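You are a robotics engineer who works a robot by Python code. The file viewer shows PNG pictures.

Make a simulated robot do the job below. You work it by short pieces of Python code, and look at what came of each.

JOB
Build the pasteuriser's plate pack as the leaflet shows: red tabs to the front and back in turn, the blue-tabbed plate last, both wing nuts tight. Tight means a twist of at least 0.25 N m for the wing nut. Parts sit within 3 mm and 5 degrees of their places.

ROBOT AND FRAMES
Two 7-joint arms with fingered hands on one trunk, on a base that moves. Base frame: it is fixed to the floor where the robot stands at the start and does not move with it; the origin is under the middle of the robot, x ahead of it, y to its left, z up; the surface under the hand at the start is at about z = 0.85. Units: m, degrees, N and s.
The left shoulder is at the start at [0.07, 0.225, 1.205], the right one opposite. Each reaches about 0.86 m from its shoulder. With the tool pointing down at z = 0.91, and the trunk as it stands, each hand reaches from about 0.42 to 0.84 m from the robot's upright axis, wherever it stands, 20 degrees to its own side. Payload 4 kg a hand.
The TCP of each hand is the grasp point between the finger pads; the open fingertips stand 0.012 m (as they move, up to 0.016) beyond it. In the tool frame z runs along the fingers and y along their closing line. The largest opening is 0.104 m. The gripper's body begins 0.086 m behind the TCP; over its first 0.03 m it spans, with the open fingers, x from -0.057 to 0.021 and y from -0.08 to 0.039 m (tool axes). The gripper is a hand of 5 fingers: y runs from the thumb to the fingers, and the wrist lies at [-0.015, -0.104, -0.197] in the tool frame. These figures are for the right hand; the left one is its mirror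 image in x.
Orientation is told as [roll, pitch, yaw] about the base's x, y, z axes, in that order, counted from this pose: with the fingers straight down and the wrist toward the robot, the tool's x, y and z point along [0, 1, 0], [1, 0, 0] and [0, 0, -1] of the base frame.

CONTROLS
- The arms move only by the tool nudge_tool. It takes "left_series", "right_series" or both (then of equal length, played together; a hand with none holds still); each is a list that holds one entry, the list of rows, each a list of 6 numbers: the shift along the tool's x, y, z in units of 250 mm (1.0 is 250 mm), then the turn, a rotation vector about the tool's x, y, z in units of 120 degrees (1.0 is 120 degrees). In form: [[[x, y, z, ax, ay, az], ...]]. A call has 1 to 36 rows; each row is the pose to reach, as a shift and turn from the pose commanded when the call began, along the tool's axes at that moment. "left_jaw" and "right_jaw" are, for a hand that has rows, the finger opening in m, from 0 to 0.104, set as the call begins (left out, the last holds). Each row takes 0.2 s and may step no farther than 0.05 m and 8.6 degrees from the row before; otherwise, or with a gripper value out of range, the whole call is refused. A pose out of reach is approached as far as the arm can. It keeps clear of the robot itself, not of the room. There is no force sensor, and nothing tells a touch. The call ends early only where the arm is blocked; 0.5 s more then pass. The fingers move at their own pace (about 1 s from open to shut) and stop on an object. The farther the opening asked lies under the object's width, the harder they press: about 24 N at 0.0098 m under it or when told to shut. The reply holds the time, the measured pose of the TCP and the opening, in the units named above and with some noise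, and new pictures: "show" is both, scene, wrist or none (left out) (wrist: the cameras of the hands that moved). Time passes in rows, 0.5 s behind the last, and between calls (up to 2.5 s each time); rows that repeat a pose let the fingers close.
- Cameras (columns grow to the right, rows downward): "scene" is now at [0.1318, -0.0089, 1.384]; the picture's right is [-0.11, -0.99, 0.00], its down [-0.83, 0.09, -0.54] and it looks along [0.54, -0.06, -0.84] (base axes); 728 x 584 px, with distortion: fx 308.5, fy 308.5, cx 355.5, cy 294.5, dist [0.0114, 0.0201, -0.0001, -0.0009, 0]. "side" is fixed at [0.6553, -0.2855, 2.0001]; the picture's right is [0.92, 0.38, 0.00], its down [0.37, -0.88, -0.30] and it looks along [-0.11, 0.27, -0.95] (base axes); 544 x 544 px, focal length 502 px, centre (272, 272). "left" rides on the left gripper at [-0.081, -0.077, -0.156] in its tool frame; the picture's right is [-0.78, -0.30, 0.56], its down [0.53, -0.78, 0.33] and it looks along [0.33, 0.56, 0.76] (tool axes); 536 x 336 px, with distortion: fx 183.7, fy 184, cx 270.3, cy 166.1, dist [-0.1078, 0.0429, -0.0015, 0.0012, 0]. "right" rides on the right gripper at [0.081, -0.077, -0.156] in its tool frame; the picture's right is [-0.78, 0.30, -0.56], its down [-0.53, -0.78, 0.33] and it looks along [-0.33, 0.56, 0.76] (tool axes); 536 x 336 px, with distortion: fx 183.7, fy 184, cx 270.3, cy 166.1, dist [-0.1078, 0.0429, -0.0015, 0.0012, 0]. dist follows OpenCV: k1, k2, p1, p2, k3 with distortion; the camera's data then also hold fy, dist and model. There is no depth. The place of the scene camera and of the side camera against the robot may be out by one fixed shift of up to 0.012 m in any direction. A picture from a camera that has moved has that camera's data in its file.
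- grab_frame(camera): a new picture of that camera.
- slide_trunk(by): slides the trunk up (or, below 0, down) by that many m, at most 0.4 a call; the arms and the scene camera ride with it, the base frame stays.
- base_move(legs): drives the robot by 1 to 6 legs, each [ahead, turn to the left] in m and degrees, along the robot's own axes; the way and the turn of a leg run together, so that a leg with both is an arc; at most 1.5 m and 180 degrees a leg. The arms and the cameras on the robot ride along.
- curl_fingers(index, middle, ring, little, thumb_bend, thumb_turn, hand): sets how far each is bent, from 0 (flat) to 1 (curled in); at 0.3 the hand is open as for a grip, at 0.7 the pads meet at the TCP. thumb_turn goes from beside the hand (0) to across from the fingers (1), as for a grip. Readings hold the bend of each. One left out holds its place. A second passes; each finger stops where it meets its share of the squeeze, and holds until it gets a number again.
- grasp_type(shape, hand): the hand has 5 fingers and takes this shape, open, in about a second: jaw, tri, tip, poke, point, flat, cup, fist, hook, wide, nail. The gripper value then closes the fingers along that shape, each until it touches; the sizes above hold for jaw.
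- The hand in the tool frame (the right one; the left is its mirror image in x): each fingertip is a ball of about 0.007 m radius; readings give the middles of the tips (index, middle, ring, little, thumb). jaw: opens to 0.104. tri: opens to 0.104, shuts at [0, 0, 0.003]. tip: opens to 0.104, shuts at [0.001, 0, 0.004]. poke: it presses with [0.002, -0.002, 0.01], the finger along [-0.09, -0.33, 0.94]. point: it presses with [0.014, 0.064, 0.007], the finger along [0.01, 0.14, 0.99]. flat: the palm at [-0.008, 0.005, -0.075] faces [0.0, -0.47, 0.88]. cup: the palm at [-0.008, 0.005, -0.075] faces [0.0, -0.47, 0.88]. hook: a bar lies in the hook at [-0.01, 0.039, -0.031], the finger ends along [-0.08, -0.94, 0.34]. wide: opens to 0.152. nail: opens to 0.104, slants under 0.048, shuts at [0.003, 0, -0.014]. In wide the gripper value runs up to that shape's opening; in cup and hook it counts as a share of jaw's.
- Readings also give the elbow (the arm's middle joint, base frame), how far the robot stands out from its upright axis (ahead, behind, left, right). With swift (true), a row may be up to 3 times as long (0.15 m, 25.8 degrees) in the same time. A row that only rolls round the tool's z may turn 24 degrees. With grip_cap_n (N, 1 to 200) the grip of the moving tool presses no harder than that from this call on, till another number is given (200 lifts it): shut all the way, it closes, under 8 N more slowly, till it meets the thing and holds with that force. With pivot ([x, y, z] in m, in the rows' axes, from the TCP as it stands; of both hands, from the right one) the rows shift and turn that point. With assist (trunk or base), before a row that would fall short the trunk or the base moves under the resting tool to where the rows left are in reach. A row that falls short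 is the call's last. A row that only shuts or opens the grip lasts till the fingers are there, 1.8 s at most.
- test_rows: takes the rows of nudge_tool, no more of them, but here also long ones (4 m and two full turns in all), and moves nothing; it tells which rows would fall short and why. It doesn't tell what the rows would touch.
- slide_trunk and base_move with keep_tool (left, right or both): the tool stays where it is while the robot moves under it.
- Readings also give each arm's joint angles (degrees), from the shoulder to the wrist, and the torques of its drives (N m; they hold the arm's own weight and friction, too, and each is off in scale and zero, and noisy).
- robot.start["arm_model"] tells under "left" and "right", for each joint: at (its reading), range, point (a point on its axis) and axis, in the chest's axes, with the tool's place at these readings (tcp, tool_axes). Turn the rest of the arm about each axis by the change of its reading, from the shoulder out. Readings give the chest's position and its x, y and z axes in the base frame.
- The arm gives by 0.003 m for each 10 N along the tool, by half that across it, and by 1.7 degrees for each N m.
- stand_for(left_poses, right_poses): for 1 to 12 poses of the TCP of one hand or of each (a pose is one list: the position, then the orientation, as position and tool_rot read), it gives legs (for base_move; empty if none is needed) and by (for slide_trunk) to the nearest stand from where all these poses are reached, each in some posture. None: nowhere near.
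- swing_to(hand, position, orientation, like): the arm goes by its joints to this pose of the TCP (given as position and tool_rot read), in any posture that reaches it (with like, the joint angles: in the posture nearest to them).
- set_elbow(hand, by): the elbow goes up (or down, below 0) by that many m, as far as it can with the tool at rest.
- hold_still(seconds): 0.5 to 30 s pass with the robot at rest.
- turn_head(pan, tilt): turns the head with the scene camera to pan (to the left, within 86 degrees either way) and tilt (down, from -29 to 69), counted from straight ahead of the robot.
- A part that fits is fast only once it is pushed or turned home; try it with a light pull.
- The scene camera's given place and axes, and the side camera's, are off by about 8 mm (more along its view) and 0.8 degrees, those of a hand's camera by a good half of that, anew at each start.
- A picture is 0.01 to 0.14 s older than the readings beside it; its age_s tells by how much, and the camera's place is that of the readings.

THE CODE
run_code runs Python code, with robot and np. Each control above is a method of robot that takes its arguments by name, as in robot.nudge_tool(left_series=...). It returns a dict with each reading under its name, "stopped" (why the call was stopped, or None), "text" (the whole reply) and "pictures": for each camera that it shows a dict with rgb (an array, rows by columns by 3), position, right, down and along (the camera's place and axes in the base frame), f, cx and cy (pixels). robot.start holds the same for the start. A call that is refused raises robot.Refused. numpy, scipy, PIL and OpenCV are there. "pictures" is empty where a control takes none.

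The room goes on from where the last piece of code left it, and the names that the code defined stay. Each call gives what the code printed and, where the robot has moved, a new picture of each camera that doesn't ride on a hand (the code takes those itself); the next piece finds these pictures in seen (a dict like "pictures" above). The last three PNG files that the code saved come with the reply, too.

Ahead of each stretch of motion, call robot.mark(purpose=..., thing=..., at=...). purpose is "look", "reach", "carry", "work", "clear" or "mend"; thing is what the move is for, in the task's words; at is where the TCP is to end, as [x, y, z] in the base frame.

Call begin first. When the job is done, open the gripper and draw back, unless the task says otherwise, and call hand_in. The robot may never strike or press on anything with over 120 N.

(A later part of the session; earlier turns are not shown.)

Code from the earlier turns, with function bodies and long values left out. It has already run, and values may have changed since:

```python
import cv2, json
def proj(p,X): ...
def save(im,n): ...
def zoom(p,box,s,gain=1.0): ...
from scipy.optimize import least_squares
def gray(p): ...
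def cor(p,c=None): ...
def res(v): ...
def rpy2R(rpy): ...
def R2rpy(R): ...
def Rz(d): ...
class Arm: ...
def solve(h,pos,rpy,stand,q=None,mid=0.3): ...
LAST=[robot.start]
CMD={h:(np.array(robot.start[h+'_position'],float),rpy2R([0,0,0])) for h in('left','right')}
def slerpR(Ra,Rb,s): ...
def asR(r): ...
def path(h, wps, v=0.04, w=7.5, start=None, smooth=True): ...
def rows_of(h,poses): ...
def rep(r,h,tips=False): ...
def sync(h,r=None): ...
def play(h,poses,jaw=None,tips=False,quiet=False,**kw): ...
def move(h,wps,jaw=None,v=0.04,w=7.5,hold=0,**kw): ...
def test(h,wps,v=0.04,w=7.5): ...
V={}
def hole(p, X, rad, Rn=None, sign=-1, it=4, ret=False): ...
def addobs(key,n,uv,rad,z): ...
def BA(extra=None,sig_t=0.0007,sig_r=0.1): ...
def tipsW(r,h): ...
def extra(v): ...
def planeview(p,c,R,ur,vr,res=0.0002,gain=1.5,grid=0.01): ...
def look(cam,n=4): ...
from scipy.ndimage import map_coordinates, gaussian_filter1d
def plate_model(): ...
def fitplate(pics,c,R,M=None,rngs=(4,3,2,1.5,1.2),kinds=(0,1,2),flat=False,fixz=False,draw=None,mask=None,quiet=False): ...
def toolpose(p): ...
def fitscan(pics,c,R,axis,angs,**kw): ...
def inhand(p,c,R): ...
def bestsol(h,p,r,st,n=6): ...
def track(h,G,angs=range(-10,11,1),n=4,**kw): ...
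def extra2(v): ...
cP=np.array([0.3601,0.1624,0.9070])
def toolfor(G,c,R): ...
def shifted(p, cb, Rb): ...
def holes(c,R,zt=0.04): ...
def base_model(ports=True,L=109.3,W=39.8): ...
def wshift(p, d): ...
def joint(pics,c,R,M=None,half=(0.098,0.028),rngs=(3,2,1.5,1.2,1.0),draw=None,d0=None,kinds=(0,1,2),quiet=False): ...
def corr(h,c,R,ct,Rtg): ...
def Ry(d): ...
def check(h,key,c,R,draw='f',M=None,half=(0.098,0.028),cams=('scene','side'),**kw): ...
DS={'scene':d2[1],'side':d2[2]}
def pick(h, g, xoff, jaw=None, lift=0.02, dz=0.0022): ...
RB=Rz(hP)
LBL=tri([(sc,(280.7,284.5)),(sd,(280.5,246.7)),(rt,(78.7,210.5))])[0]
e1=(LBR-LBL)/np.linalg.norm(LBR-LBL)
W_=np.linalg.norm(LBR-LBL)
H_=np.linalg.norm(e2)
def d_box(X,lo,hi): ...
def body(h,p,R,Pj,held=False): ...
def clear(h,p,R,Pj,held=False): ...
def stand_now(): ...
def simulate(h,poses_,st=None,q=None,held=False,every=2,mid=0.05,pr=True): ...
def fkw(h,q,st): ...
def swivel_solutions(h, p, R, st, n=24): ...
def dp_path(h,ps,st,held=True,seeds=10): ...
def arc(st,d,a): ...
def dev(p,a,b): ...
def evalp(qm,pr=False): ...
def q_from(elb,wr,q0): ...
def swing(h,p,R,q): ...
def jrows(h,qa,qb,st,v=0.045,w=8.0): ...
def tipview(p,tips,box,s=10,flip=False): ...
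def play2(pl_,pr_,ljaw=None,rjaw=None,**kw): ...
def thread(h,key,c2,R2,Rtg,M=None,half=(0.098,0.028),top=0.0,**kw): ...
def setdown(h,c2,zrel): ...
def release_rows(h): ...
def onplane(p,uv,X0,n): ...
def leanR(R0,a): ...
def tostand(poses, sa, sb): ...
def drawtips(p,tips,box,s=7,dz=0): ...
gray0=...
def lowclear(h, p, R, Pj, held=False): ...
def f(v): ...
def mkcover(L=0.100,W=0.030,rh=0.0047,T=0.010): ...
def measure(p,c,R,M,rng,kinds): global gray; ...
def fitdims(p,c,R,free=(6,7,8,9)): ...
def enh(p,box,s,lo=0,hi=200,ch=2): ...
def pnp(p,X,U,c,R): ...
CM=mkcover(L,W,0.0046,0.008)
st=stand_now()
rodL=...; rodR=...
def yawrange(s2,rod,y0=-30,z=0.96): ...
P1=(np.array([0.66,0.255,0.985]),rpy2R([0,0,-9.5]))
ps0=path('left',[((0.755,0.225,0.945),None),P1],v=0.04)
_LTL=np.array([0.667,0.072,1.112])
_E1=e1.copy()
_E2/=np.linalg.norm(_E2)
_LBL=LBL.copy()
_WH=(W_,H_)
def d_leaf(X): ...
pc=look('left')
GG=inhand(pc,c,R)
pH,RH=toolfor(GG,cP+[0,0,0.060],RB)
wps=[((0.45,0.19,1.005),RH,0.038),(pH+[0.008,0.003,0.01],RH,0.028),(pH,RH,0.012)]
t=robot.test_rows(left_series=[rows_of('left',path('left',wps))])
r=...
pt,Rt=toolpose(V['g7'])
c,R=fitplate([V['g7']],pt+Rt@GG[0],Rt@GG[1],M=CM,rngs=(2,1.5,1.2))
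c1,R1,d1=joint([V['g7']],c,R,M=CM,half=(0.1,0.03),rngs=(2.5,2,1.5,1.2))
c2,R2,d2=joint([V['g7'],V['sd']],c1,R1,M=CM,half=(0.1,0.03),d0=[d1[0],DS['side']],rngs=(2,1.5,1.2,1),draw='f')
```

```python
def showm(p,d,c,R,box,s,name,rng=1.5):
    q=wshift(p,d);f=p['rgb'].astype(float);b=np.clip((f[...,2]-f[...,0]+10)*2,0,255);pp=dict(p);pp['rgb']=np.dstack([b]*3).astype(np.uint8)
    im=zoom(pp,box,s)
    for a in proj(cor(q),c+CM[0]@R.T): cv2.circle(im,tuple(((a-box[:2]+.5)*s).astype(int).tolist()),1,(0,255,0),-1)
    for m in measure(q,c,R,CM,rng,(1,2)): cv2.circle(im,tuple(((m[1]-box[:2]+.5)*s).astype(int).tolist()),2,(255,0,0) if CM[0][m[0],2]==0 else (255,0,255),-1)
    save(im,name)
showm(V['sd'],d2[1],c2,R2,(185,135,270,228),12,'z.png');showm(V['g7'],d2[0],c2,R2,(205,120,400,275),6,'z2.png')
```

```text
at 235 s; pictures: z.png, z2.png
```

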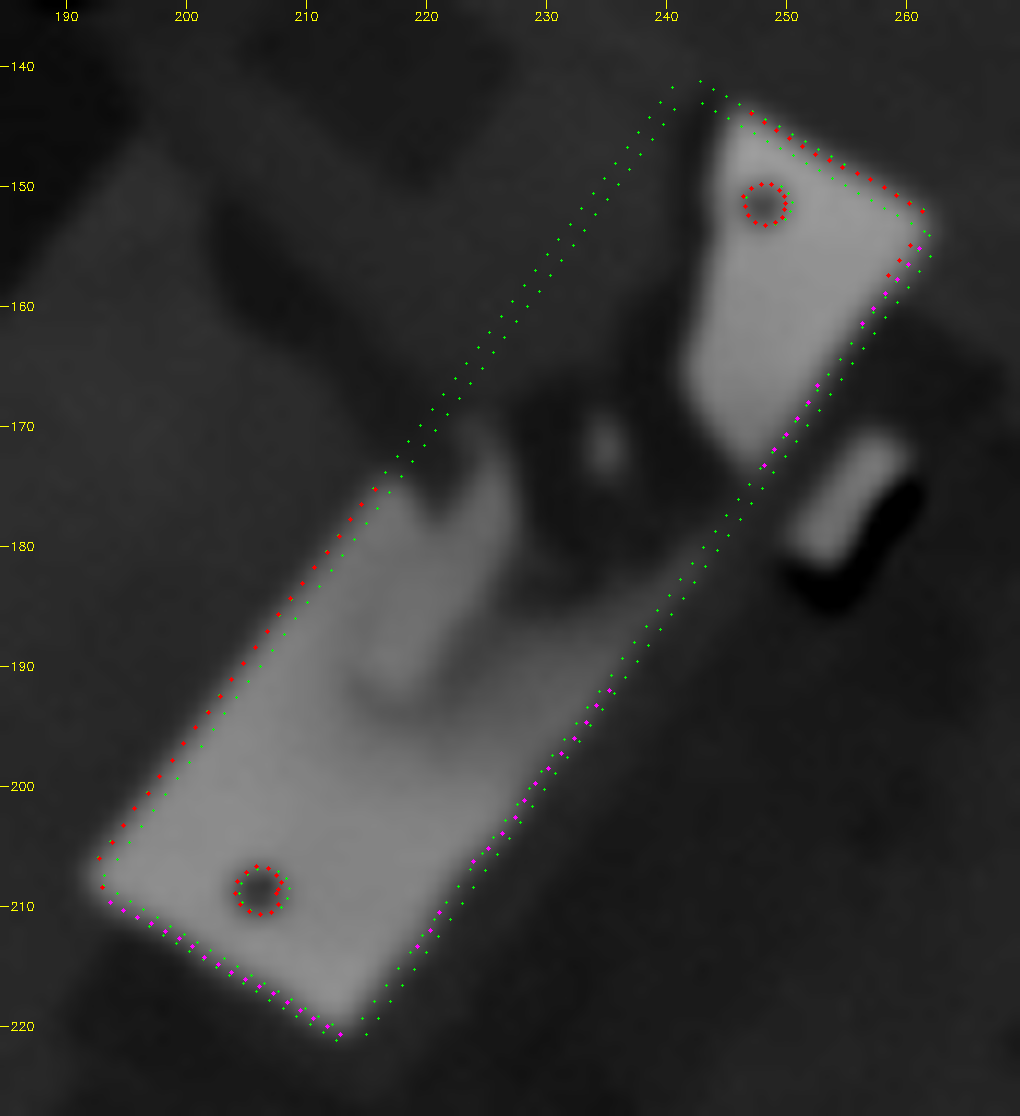

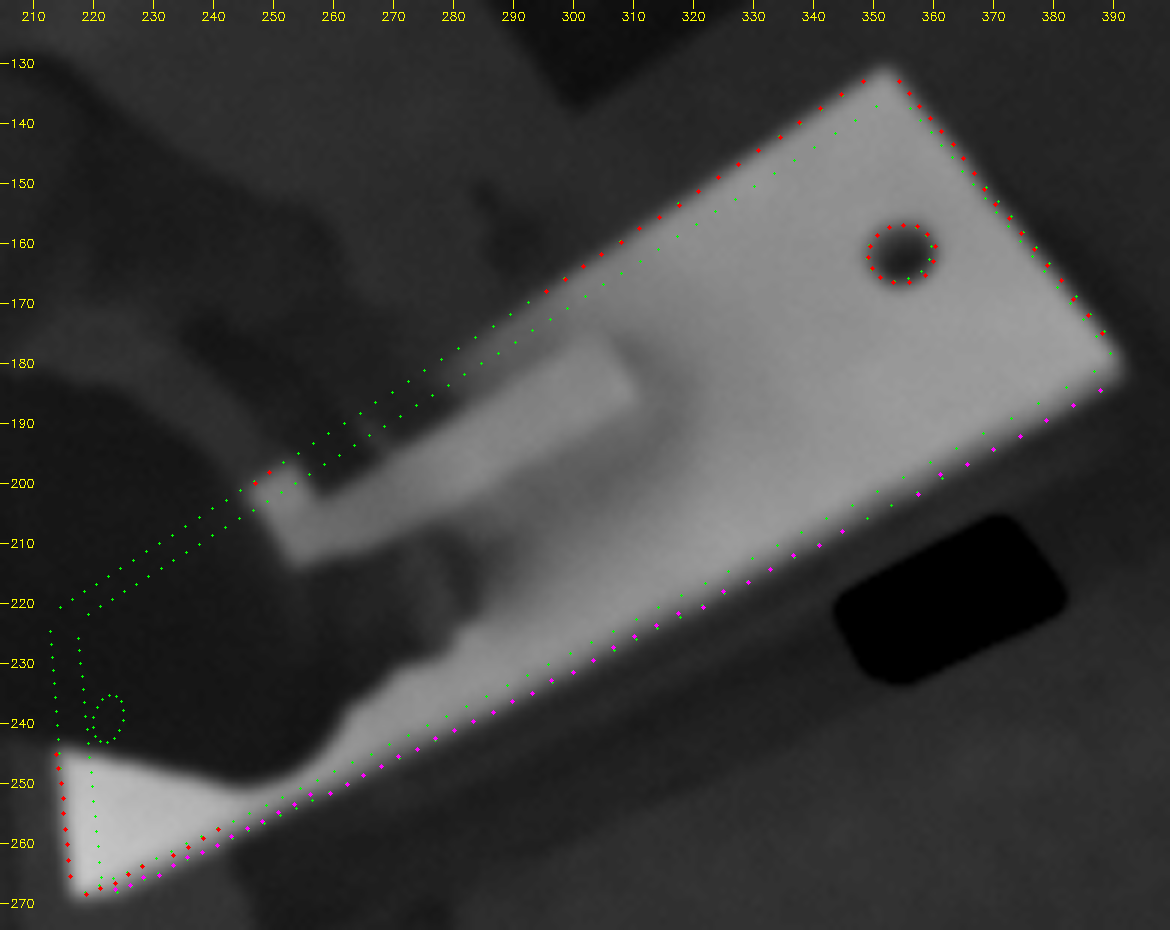

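```python
measure1=measure if 'measure1' not in globals() else measure1
def measure(p,c,R,M,rng,kinds):
    o=measure1(p,c,R,M,rng,kinds)
    if M is CM and p['name'] in('side','scene'):
        o=[m for m in o if M[0][m[0],2]==0];o+=[m for m in o if M[2][m[0]]==2]*2
    return o
c2,R2,d2=joint([V['g7'],V['sd']],c2,R2,M=CM,half=(0.1,0.03),d0=d2,rngs=(1.5,1.2,1,1))
p1=corr('left',c2,R2,cP+[0,0,0.0515],RB);print(p1[0],R2rpy(p1[1]))
r=move('left',[(p1[0]+[0,0,0.004],p1[1],0.007),(p1[0],None,0.004)])
V['g8']=look('left',6);V['sd']=look('side',8)
c2,R2,d2=joint([V['g8'],V['sd']],cP+[0,0,0.0515],RB,M=CM,half=(0.1,0.03),d0=d2,rngs=(3,2,1.5,1.2,1),draw='f')
```

```text
left (74, 0.1, 113, 0.19) [0.4 1.  0.2] [ 0.02 -0.06 -0.02]
   side (83, 0.11, 123, 0.16) [0.5 0.9 0.3] [-0.    0.01 -0.  ]
joint c [0.361  0.1642 0.969 ] heading 80.20 u-slope 0.54 v-slope 0.32
  left hole (along+left, across+front, above tip): [ 2.  -0.7 22.8]  right hole: [ 2.  -0.4 21.2]
[0.35944662 0.16028398 0.97111092] [ -0.67179666  -4.28038186 -10.24350848]
t 236.2 left pos [0.3587 0.16   0.9733] rot [-0.1, -4.7, -10.3] gap 0.0069 err mm [-0.7 -0.3  2.2] deg [ 0.5 -0.5 -0. ] stopped None
   q [49.7, 103.0, -130.1, 134.4, -43.6, -48.6, 127.5] elbow [0.2408, 0.3684, 1.4213] chest [0.0077, -0.1296, 1.3911] tq [1.35, 6.65, 2.07, 4.24, -0.83, -0.24, 0.03]
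   left (58, 0.11, 105, 0.19) [-0.5  0.8  0.1] [ 0.04 -0.04 -0.07]
   side (79, 0.11, 123, 0.11) [0.5 1.  0.3] [-0.    0.01 -0.  ]
joint c [0.3597 0.1628 0.9576] heading 80.37 u-slope -0.30 v-slope 0.07
  left hole (along+left, across+front, above tip): [ 0.3  0.6 10.2]  right hole: [ 0.3  0.4 11.1]
at 236 s; pictures: scene, side, f0.png, f1.png
```

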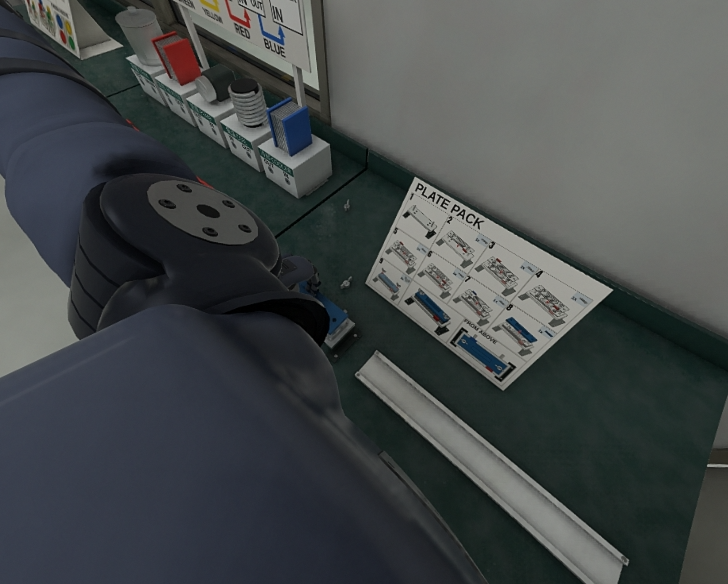

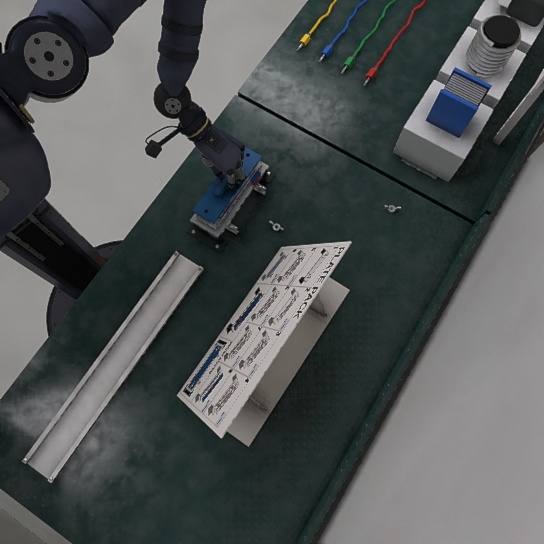

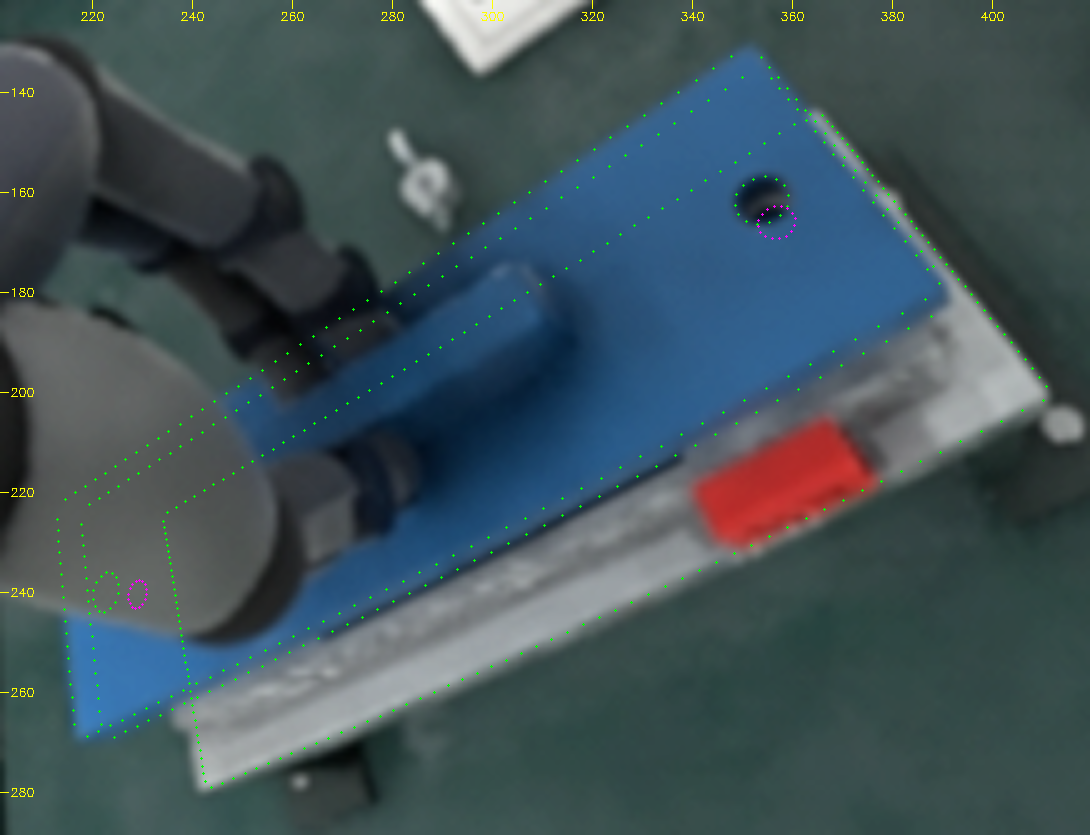

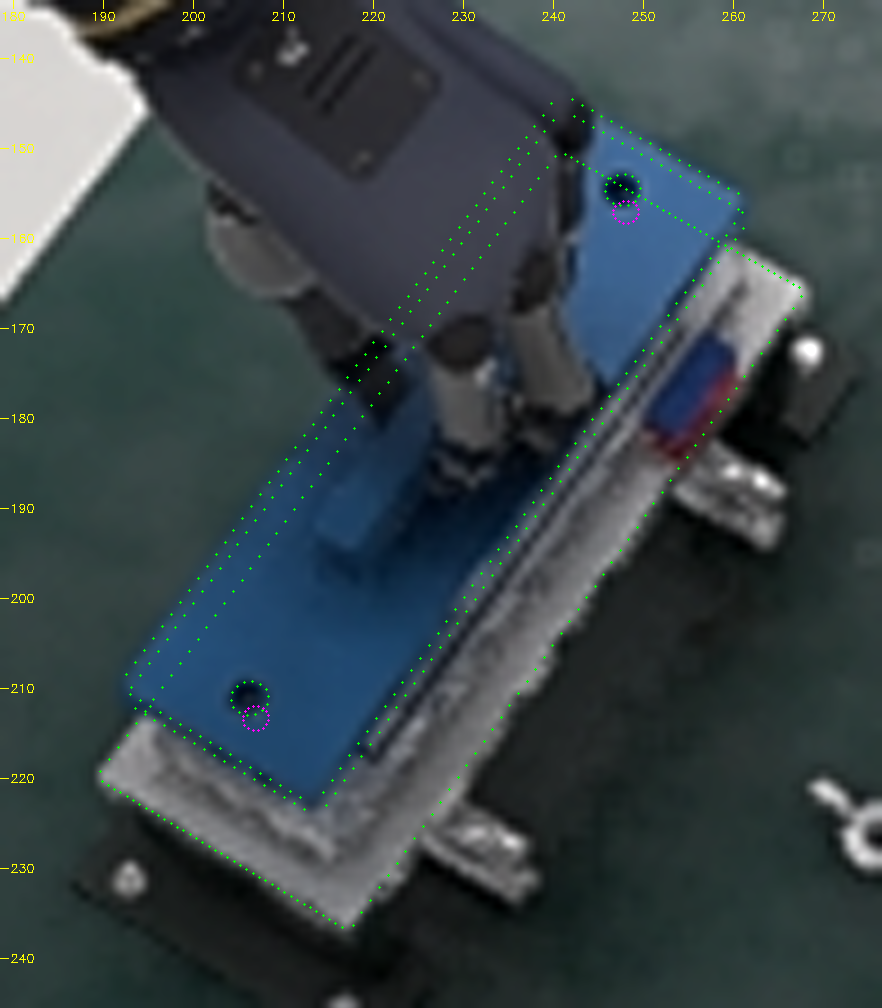

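```python
p1=corr('left',c2,R2,cP+[0,0,0.0495],RB)
r=move('left',[(p1[0],p1[1],0.004),(p1[0]-[0,0,0.011],None,0.003)],tips=True)
V['g9']=look('left',6);V['sd']=look('side',8)
c2,R2,d2=joint([V['g9'],V['sd']],cP+[0,0,0.0385],RB,M=CM,half=(0.1,0.03),d0=d2,rngs=(3,2,1.5,1.2,1),draw='f')
```

```text
t 237.6 left pos [0.3601 0.1603 0.9619] rot [-0.1, -4.7, -10.3] gap 0.0069 err mm [0.3 0.5 2.9] deg [ 0.2 -0.4  0.1] stopped None
   q [42.6, 99.6, -124.9, 132.8, -44.6, -51.2, 130.6] elbow [0.2595, 0.3647, 1.4122] chest [0.0088, -0.1289, 1.3895] tq [2.15, 6.41, 1.11, 4.39, -0.87, -0.17, 0.05]
   bend [0.68, 0.68, 1.0, 1.0, 0.64, 1.0] tips [[-0.0084, 0.0091, 0.0044], [0.0095, 0.01, 0.0033], [0.0246, -0.0039, -0.0653], [0.0368, -0.0056, -0.0704], [-0.0001, -0.0128, 0.0021]]
   left (81, 0.1, 102, 0.19) [1.7 0.8 1.4] [ 0.02 -0.03 -0.08]
   side (81, 0.11, 78, 0.17) [0.4 0.9 0.1] [-0.  0. -0.]
joint c [0.3612 0.1626 0.9457] heading 79.41 u-slope -0.03 v-slope 0.57
  left hole (along+left, across+front, above tip): [ 0.3 -2.4 -1.4]  right hole: [ 0.4  0.2 -1.3]
at 238 s; pictures: scene, side, f0.png, f1.png
```

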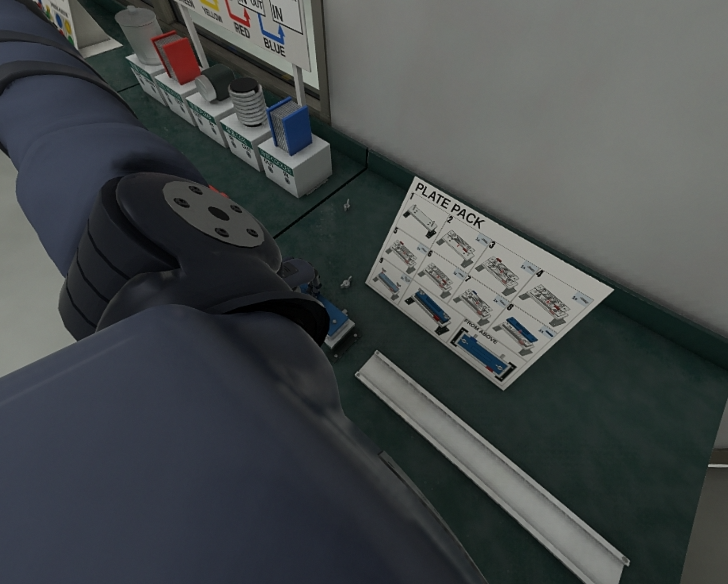

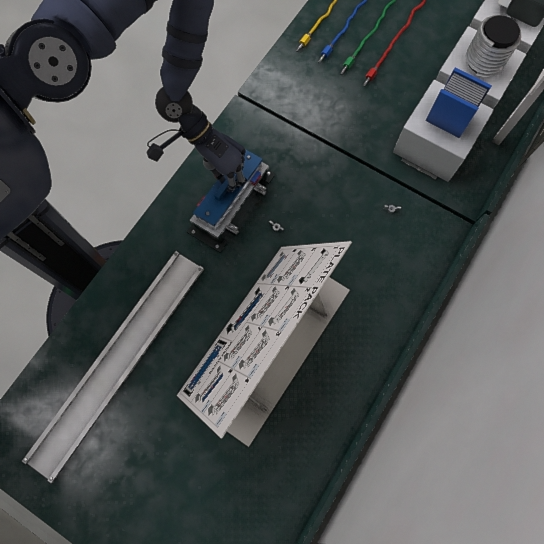

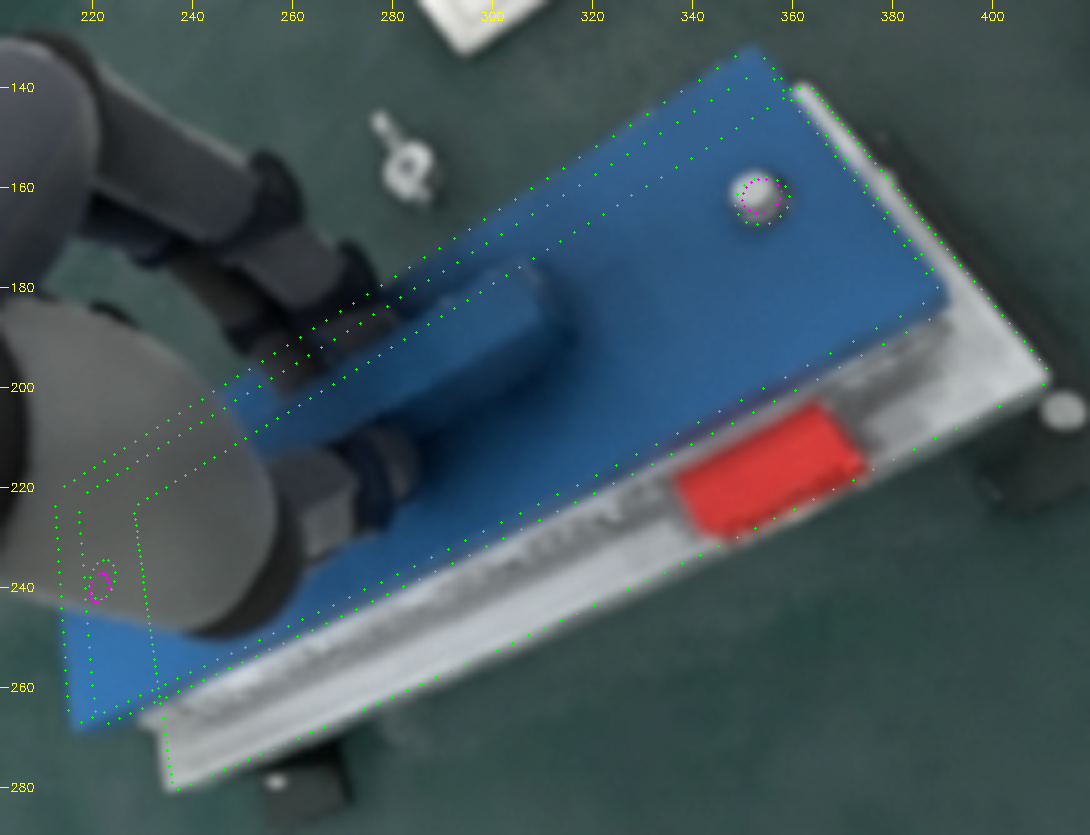

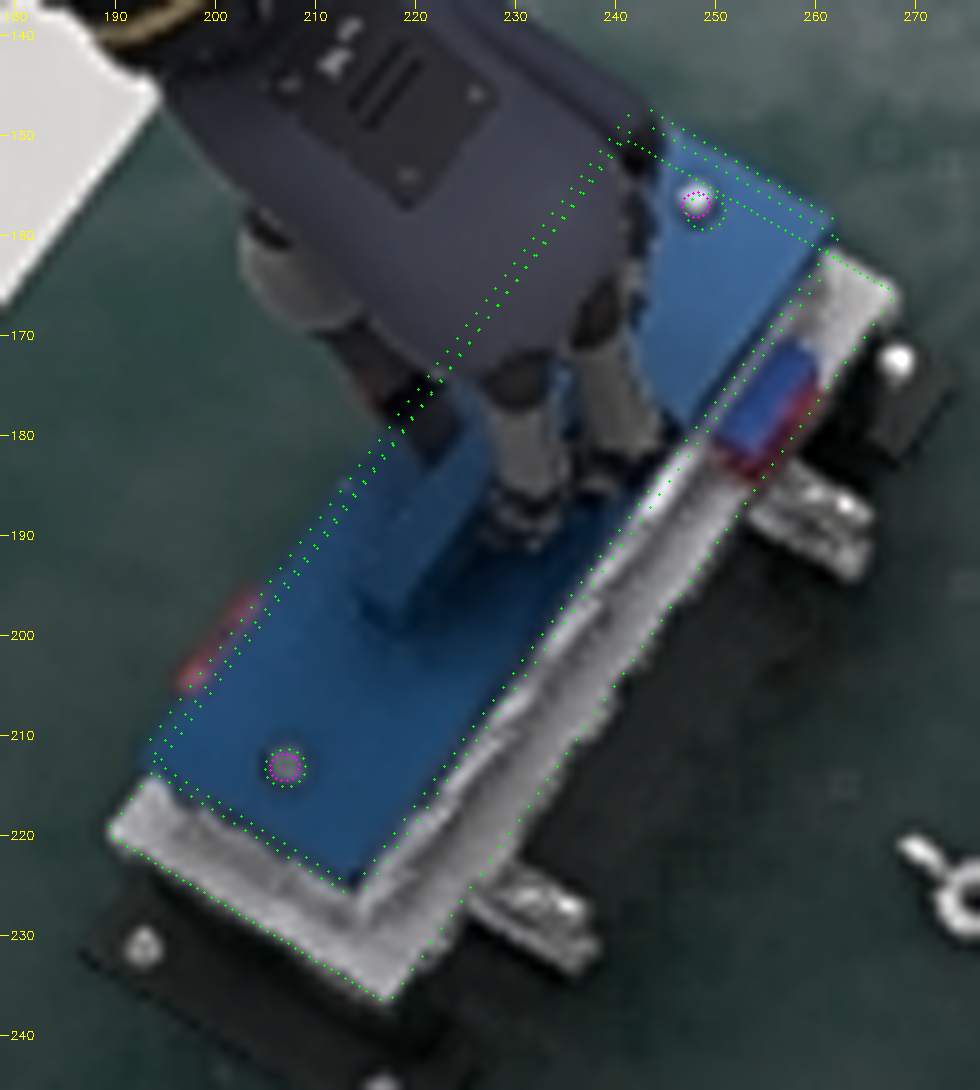

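```python
p0,Rt=CMD['left'];r=move('left',[(p0-[0,0,0.0135],None)],v=0.005,tips=True)
V['g10']=look('left',8);V['sd']=look('side',10);V['s']=look('scene',10)
c2,R2,d2=joint([V['g10'],V['sd']],cP+[0,0,0.0257],RB,M=CM,half=(0.1,0.03),d0=d2,rngs=(2,1.5,1.2,1),kinds=(1,),draw='f')
# nut 1 in many views
n1=np.array([0.487,0.144,0.858]);ims=[]
for k in ['g10','g7','f13','c5','d7','d5','s','sd','c5scene','d7scene','f13scene','n2a']:
    p=V[k];u=proj(cor(p),n1[None])[0];dist=np.linalg.norm(n1-cor(p)['position']);hw=int(np.ceil(p['f']*0.036/dist))
    x0,y0=int(u[0])-hw,int(u[1])-hw
    if x0<0 or y0<0 or x0+2*hw>p['rgb'].shape[1] or y0+2*hw>p['rgb'].shape[0]: ims.append(np.zeros((350,350,3),np.uint8));continue
    im=cv2.resize(np.clip(p['rgb'][y0:y0+2*hw,x0:x0+2*hw]*1.4,0,255).astype(np.uint8),(350,350),interpolation=cv2.INTER_CUBIC);cv2.putText(im,k,(5,15),0,0.5,(255,255,0),1);ims.append(im)
save(np.vstack([np.hstack(ims[i:i+4]) for i in(0,4,8)]),'n.png')
```

```text
t 238.5 left pos [0.3599 0.1604 0.9522] rot [-0.1, -4.7, -10.1] gap 0.0069 err mm [0.1 0.6 6.7] deg [ 0.2 -0.4  0.3] stopped None
   q [42.3, 97.4, -125.6, 131.0, -45.2, -52.4, 132.2] elbow [0.2706, 0.3636, 1.401] chest [0.0076, -0.1306, 1.3891] tq [1.01, 6.22, -0.54, 3.33, -0.3, 0.71, -0.07]
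   bend [0.68, 0.68, 1.0, 1.0, 0.65, 1.0] tips [[-0.0083, 0.0102, 0.0034], [0.0095, 0.01, 0.0033], [0.0246, -0.0039, -0.0653], [0.0368, -0.0056, -0.0704], [-0.0001, -0.0128, 0.0021]]
   left (83, 0.09, 68, 0.12) [0.5 0.9 0.1] [ 0.03  0.   -0.04]
   side (80, 0.11, 43, 0.12) [ 0.2  0.9 -0. ] [-0.  0. -0.]
joint c [0.3604 0.1627 0.9361] heading 79.92 u-slope 0.18 v-slope 1.67
  left hole (along+left, across+front, above tip): [  0.4  -0.8 -10.6]  right hole: [  0.4   0.3 -11.1]
at 238 s; pictures: scene, side, f0.png, f1.png, n.png
```

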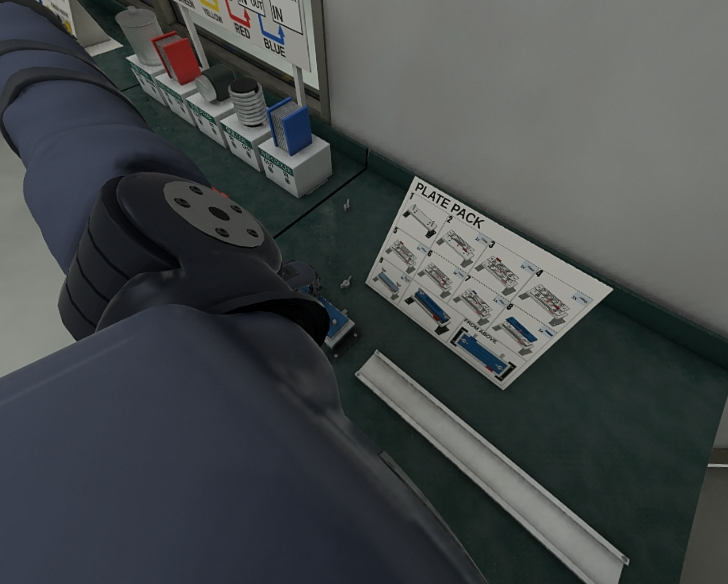

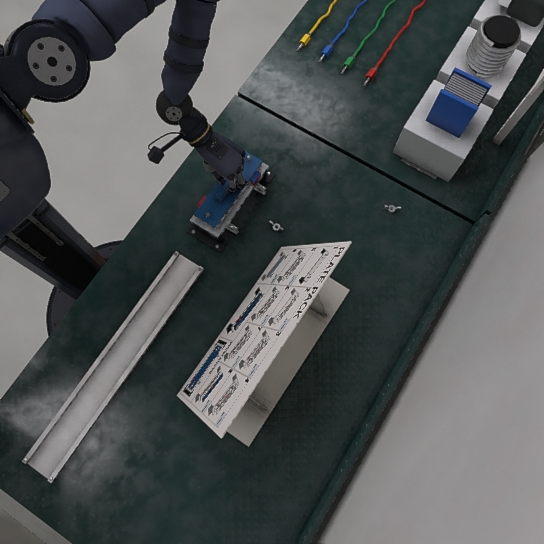

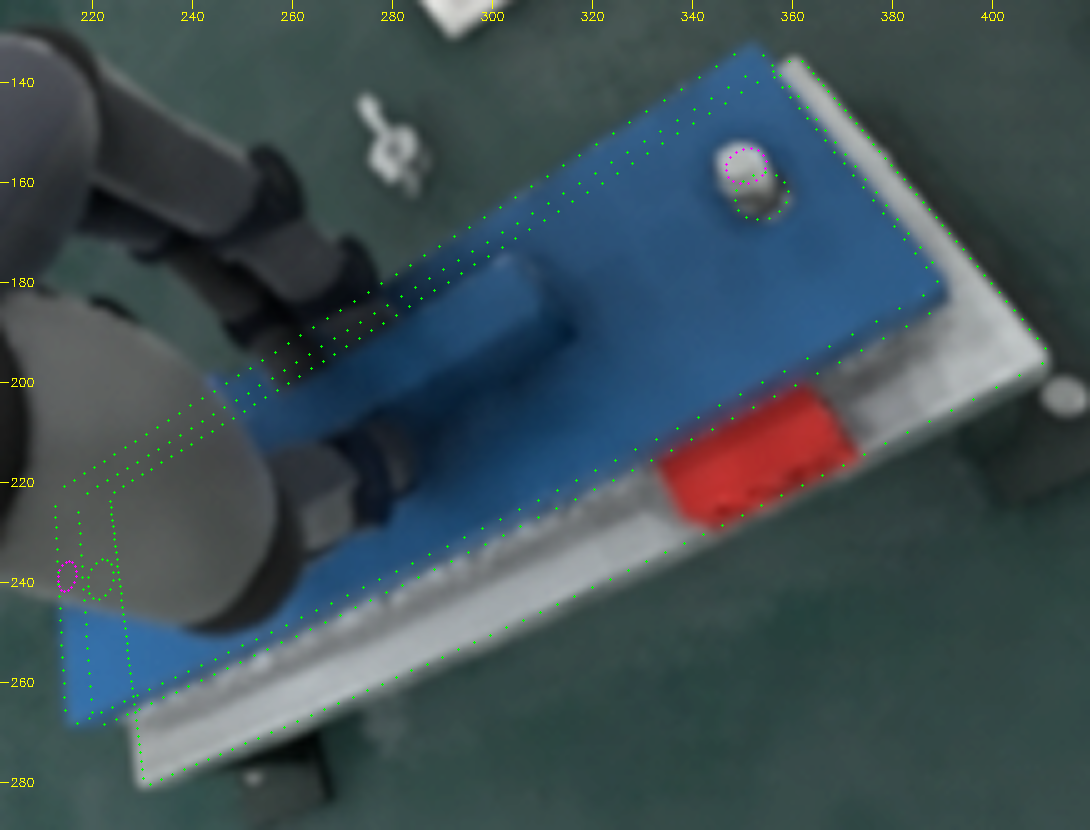

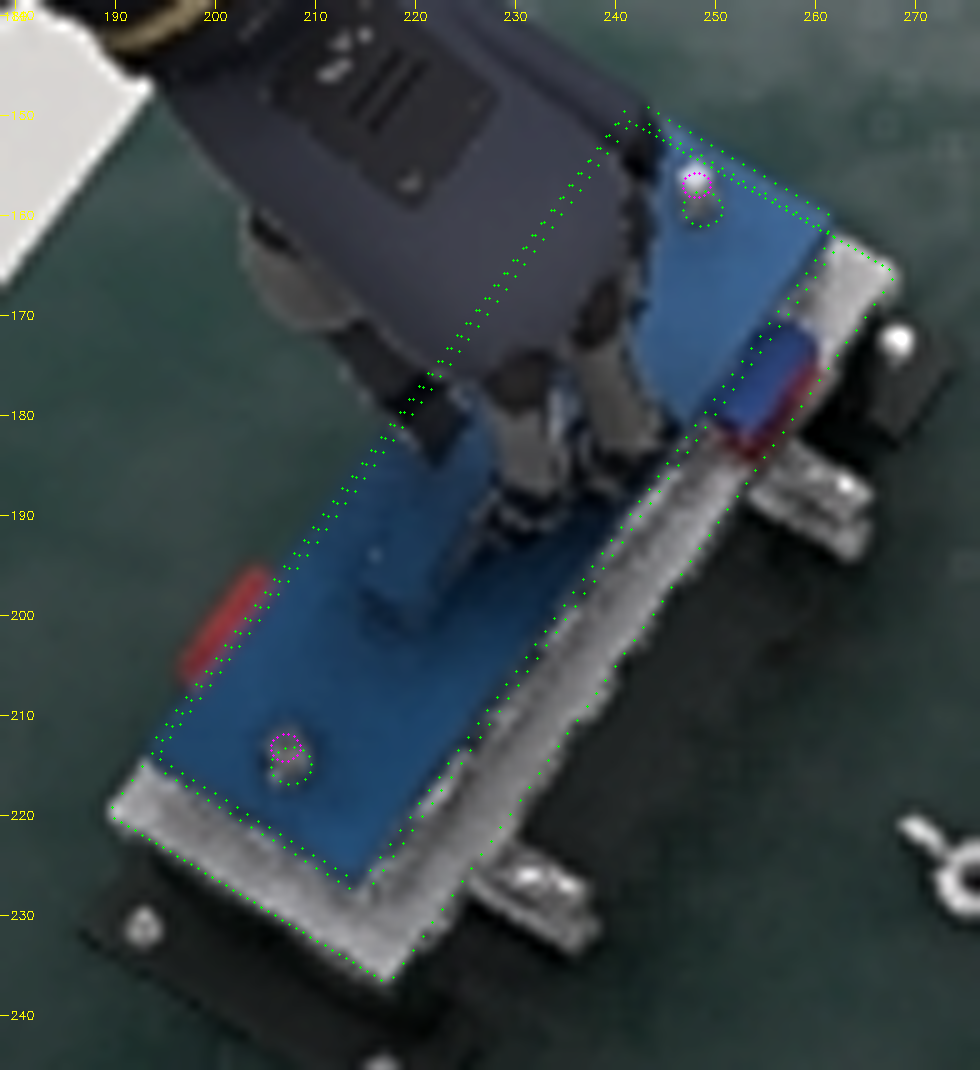

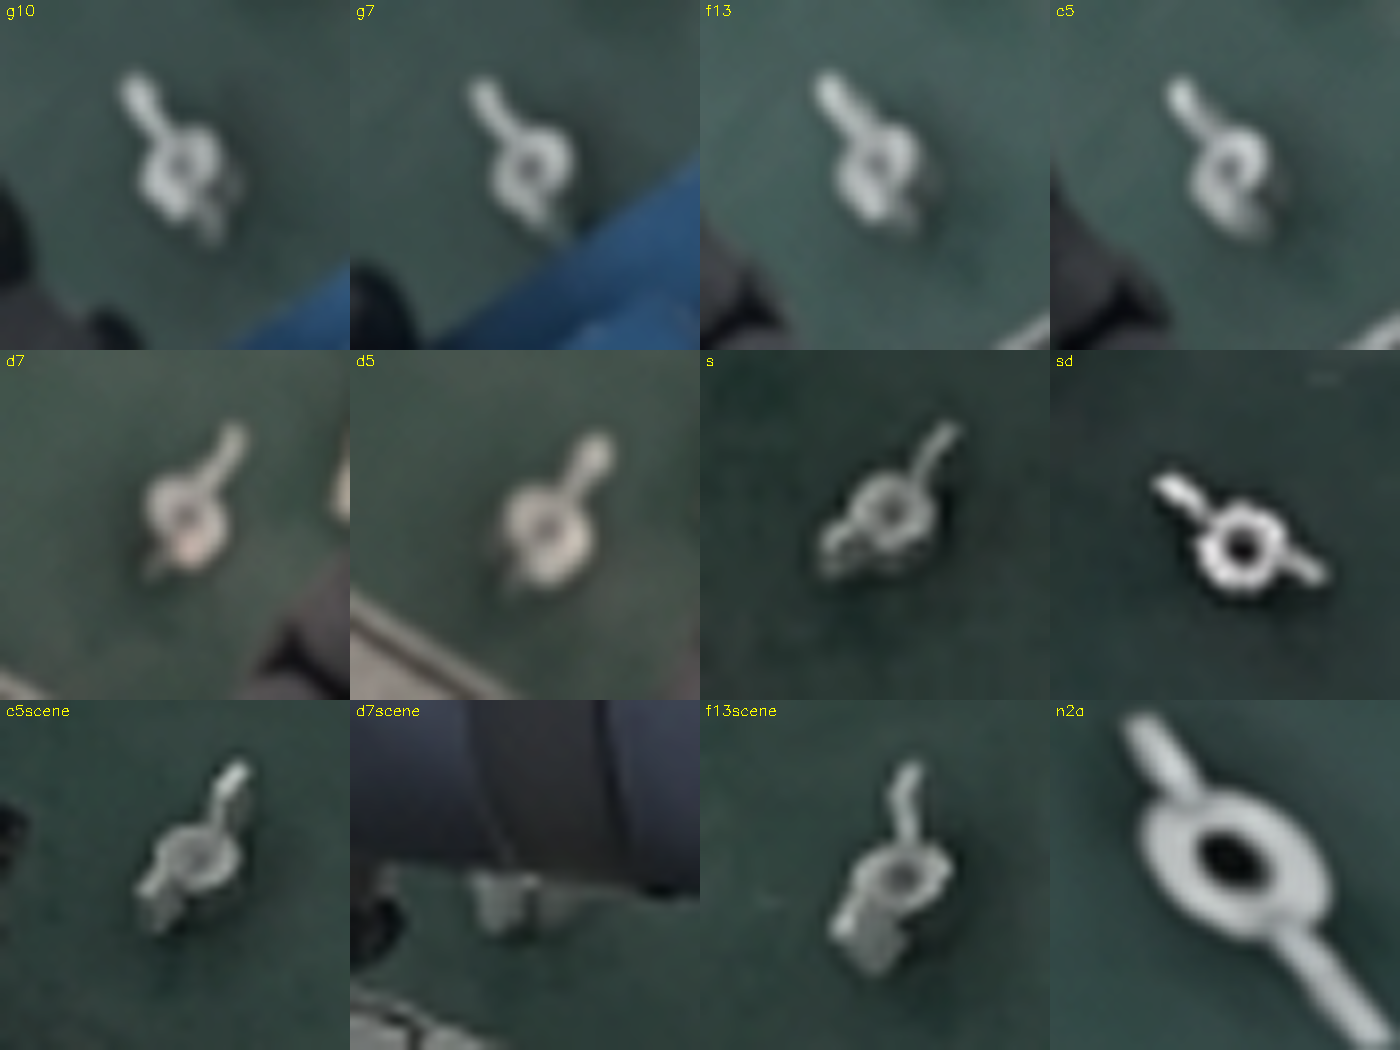

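```python
def nutview(k,n,hw_m=0.03,size=500,gain=1.4):
    p=V[k] if isinstance(k,str) else k;q=cor(p);u=proj(q,np.array(n)[None])[0];dist=np.linalg.norm(n-q['position'])
    hw=int(np.ceil(np.abs(proj(q,n+hw_m*np.array([[1,0,0],[0,1,0],[0,0,1.]]))-u).max()))+2
    x0,y0=int(u[0])-hw,int(u[1])-hw;pad=np.pad(p['rgb'],((200,200),(200,200),(0,0)))
    im=cv2.resize(np.clip(pad[y0+200:y0+200+2*hw,x0+200:x0+200+2*hw]*gain,0,255).astype(np.uint8),(size,size),interpolation=cv2.INTER_CUBIC)
    return im,(lambda X:((proj(q,X)-[x0,y0]+.5)*size/(2*hw)))
def nutwire(n,hd,r=0.009,h=0.012,span=0.021,wt=0.002,wh=0.020,w0=0.006):
    # n: centre of the nut's base
    t=np.linspace(0,2*np.pi,24,endpoint=False);cir=np.c_[np.cos(t),np.sin(t),0*t];Rn=Rz(hd) if np.ndim(hd)==0 else hd
    A=np.vstack([cir*r+[0,0,h],cir[::2]*0.0035+[0,0,h]]);B=cir[::2]*r
    Wg=np.array([[s*x,y,z] for s in(-1,1) for y in(-wt,wt) for x,z in((r,h),((r+span)/2,wh),(span,wh),(span,(wh+w0)/2))])
    return [n+X@Rn.T for X in(A,B,Wg)]
def drawnut(keys,n,hd,name,**kw):
    ims=[]
    for k in keys:
        im,f=nutview(k,np.array(n)+[0,0,0.01],size=450)
        for X,col in zip(nutwire(np.array(n),hd,**kw),((0,255,0),(255,255,0),(255,0,255))):
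            for a in f(X): cv2.circle(im,(int(a[0]),int(a[1])),2,col,-1)
        cv2.putText(im,k if isinstance(k,str) else k['name'],(5,15),0,0.5,(255,255,0),1);ims.append(im)
    while len(ims)%3: ims.append(np.zeros_like(ims[0]))
    save(np.vstack([np.hstack(ims[i:i+3]) for i in range(0,len(ims),3)]),name)
def holepix(k,X,rad=0.003):
    p=V[k] if isinstance(k,str) else k;q=cor(p);u=proj(q,np.array(X)[None])[0];rp=np.linalg.norm(proj(q,X+rad*np.array([q['right']]))[0]-u)
    g_=gaussian_filter(gray0(p),max(0.5,rp*0.35))
    xs,ys=np.meshgrid(np.arange(-rp,rp+.01,0.1),np.arange(-rp,rp+.01,0.1));vals=map_coordinates(g_,[u[1]+ys,u[0]+xs],order=3);vals[xs**2+ys**2>rp**2]=1e9
    j=np.unravel_index(vals.argmin(),vals.shape);return u+[xs[j],ys[j]]
from scipy.ndimage import gaussian_filter
def trihole(keys,X):
    for it in range(2):
        U_=[holepix(k,X) for k in keys];Q=[cor(V[k] if isinstance(k,str) else k) for k in keys]
        s=least_squares(lambda v:np.concatenate([(proj(q,v[None])[0]-u)*np.linalg.norm(v-q['position'])/q['f']*1000 for q,u in zip(Q,U_)]),X,x_scale=1e-3);X=s.x
    print(X.round(4),s.fun.round(1));return X
N1=trihole(['g10','g7','f13','d7','d5','sd','n2a','f13scene','c5scene'],np.array([0.487,0.144,0.859]))
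drawnut(['g10','d5','sd','n2a','f13scene','s'],[N1[0],N1[1],0.847],-5,'n.png')
drawnut(['n2a','sd','s','f13scene','c5scene','c3'],[0.729,0.298,0.847],17,'n2.png')
```

```text
[0.4893 0.1421 0.8592] [-0.1  0.1  1.   0.1  0.3 -0.4  1.2  1.1  0.6 -1.2  0.4 -0.7 -0.8 -0.1
 -1.  -0.5 -0.   2.1]
at 238 s; pictures: n.png, n2.png
```

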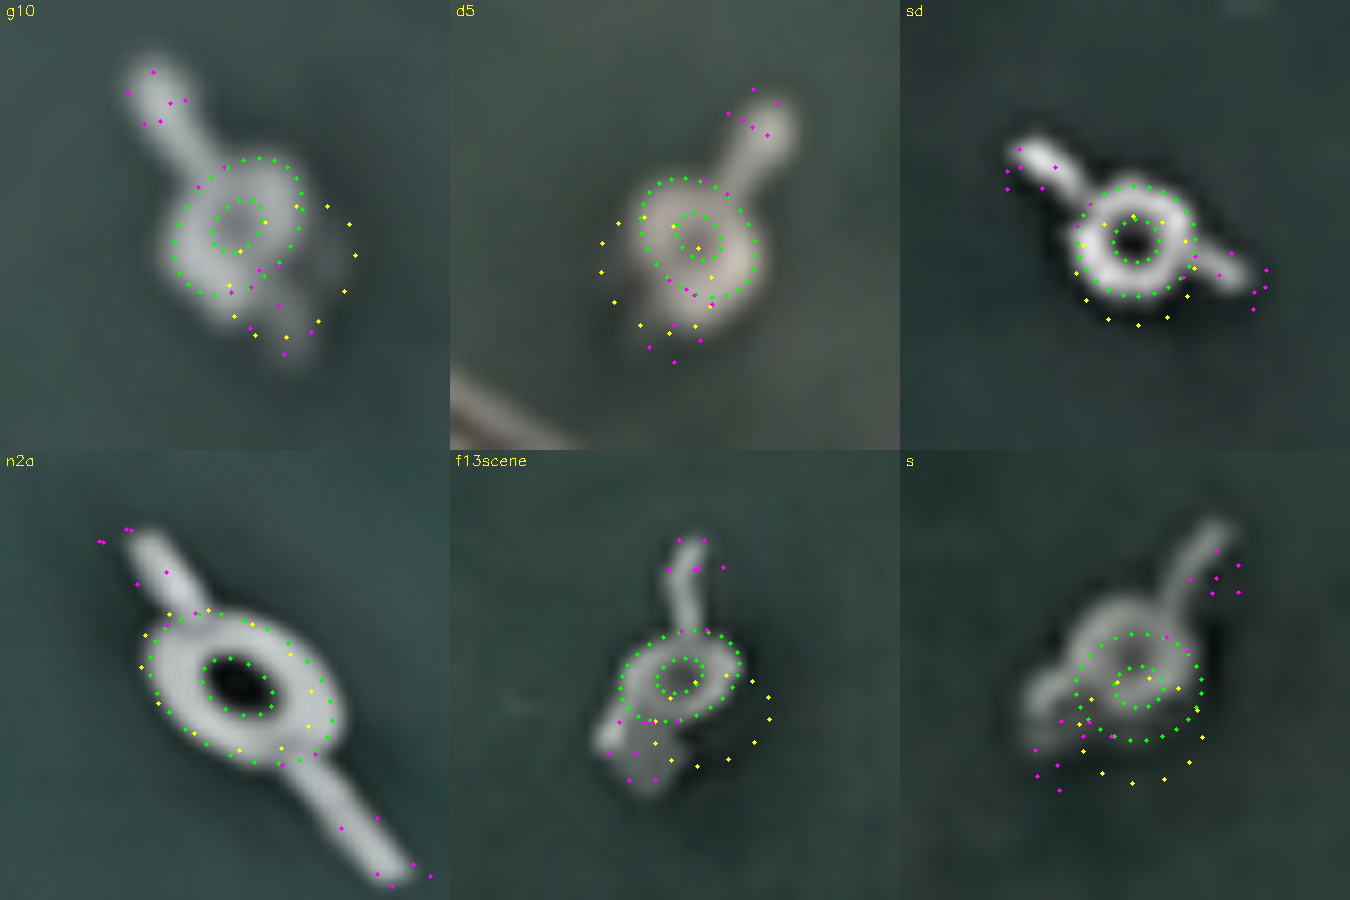

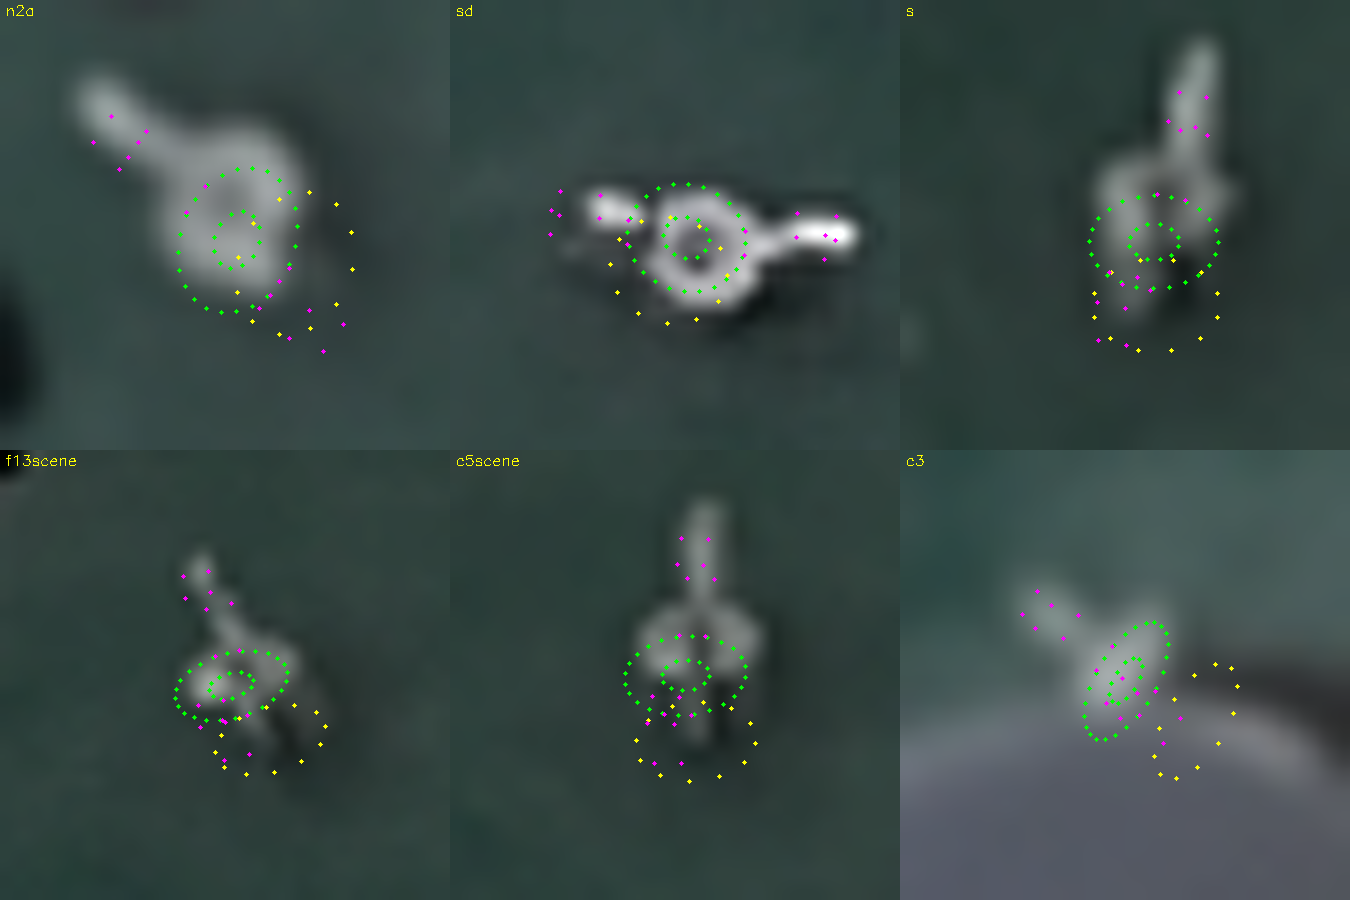

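```python
st=stand_now();pN=np.array([N1[0],N1[1],0.860]);p0,Ra=CMD['left']
for psi in(47,60,-60,-98):
    Rn=rpy2R([0,0,psi])
    ps=path('left',[(p0+[0,0,0.035],Ra),(pN+[-0.01,0,0.10],Rn),(pN,Rn)],v=0.05,w=15)
    q,w=simulate('left',ps,mid=0.02,pr=False);q_,e,Pj,m=solve('left',pN,Rn,st,q,mid=0)
    t=robot.test_rows(left_series=[rows_of('left',ps)]);print(psi,len(ps),np.degrees(q).round(),'%.3f'%e,clear('left',pN,Rn,Pj)['leaf'],t['text'].split('\n')[0][:250])
Rn=rpy2R([0,0,47]);pl=np.r_[rodL[:2],0.962]
ps=path('left',[(p0+[0,0,0.035],Ra),(pN+[-0.01,0,0.10],Rn),(pN,Rn),(pN+[0,0,0.12],Rn),(pl,Rn)],v=0.2,w=20)+[(pl,rpy2R([0,0,y])) for y in range(30,-231,-20)]
t=robot.test_rows(left_series=[rows_of('left',ps)]);print(len(ps),t['text'][:300])
```

```text
47 8 [ 23.  68. -78. 107.  14. -76. 137.] 0.000 (45, 'hand2') every row is in reach
60 9 [ 22.  65. -73. 104.  21. -83. 142.] 0.000 (38, 'hand2') every row is in reach
-60 8 [ 36.  81. -98.  90.  13.  12.  47.] 0.000 (8, 'hand1') every row is in reach
-98 10 [ -66.  134.  -13.   86. -120.  -48.  172.] 0.225 (15, 'hand10') every row is in reach
21 every row is in reach
left fingertips at the last pose, as now bent (base frame): [[0.374, 0.259, 0.961], [0.361, 0.248, 0.961], [0.357, 0.227, 1.031], [0.349, 0.218, 1.035], [0.383, 0.237, 0.963]]
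at 238 s; pictures: scene, side
```

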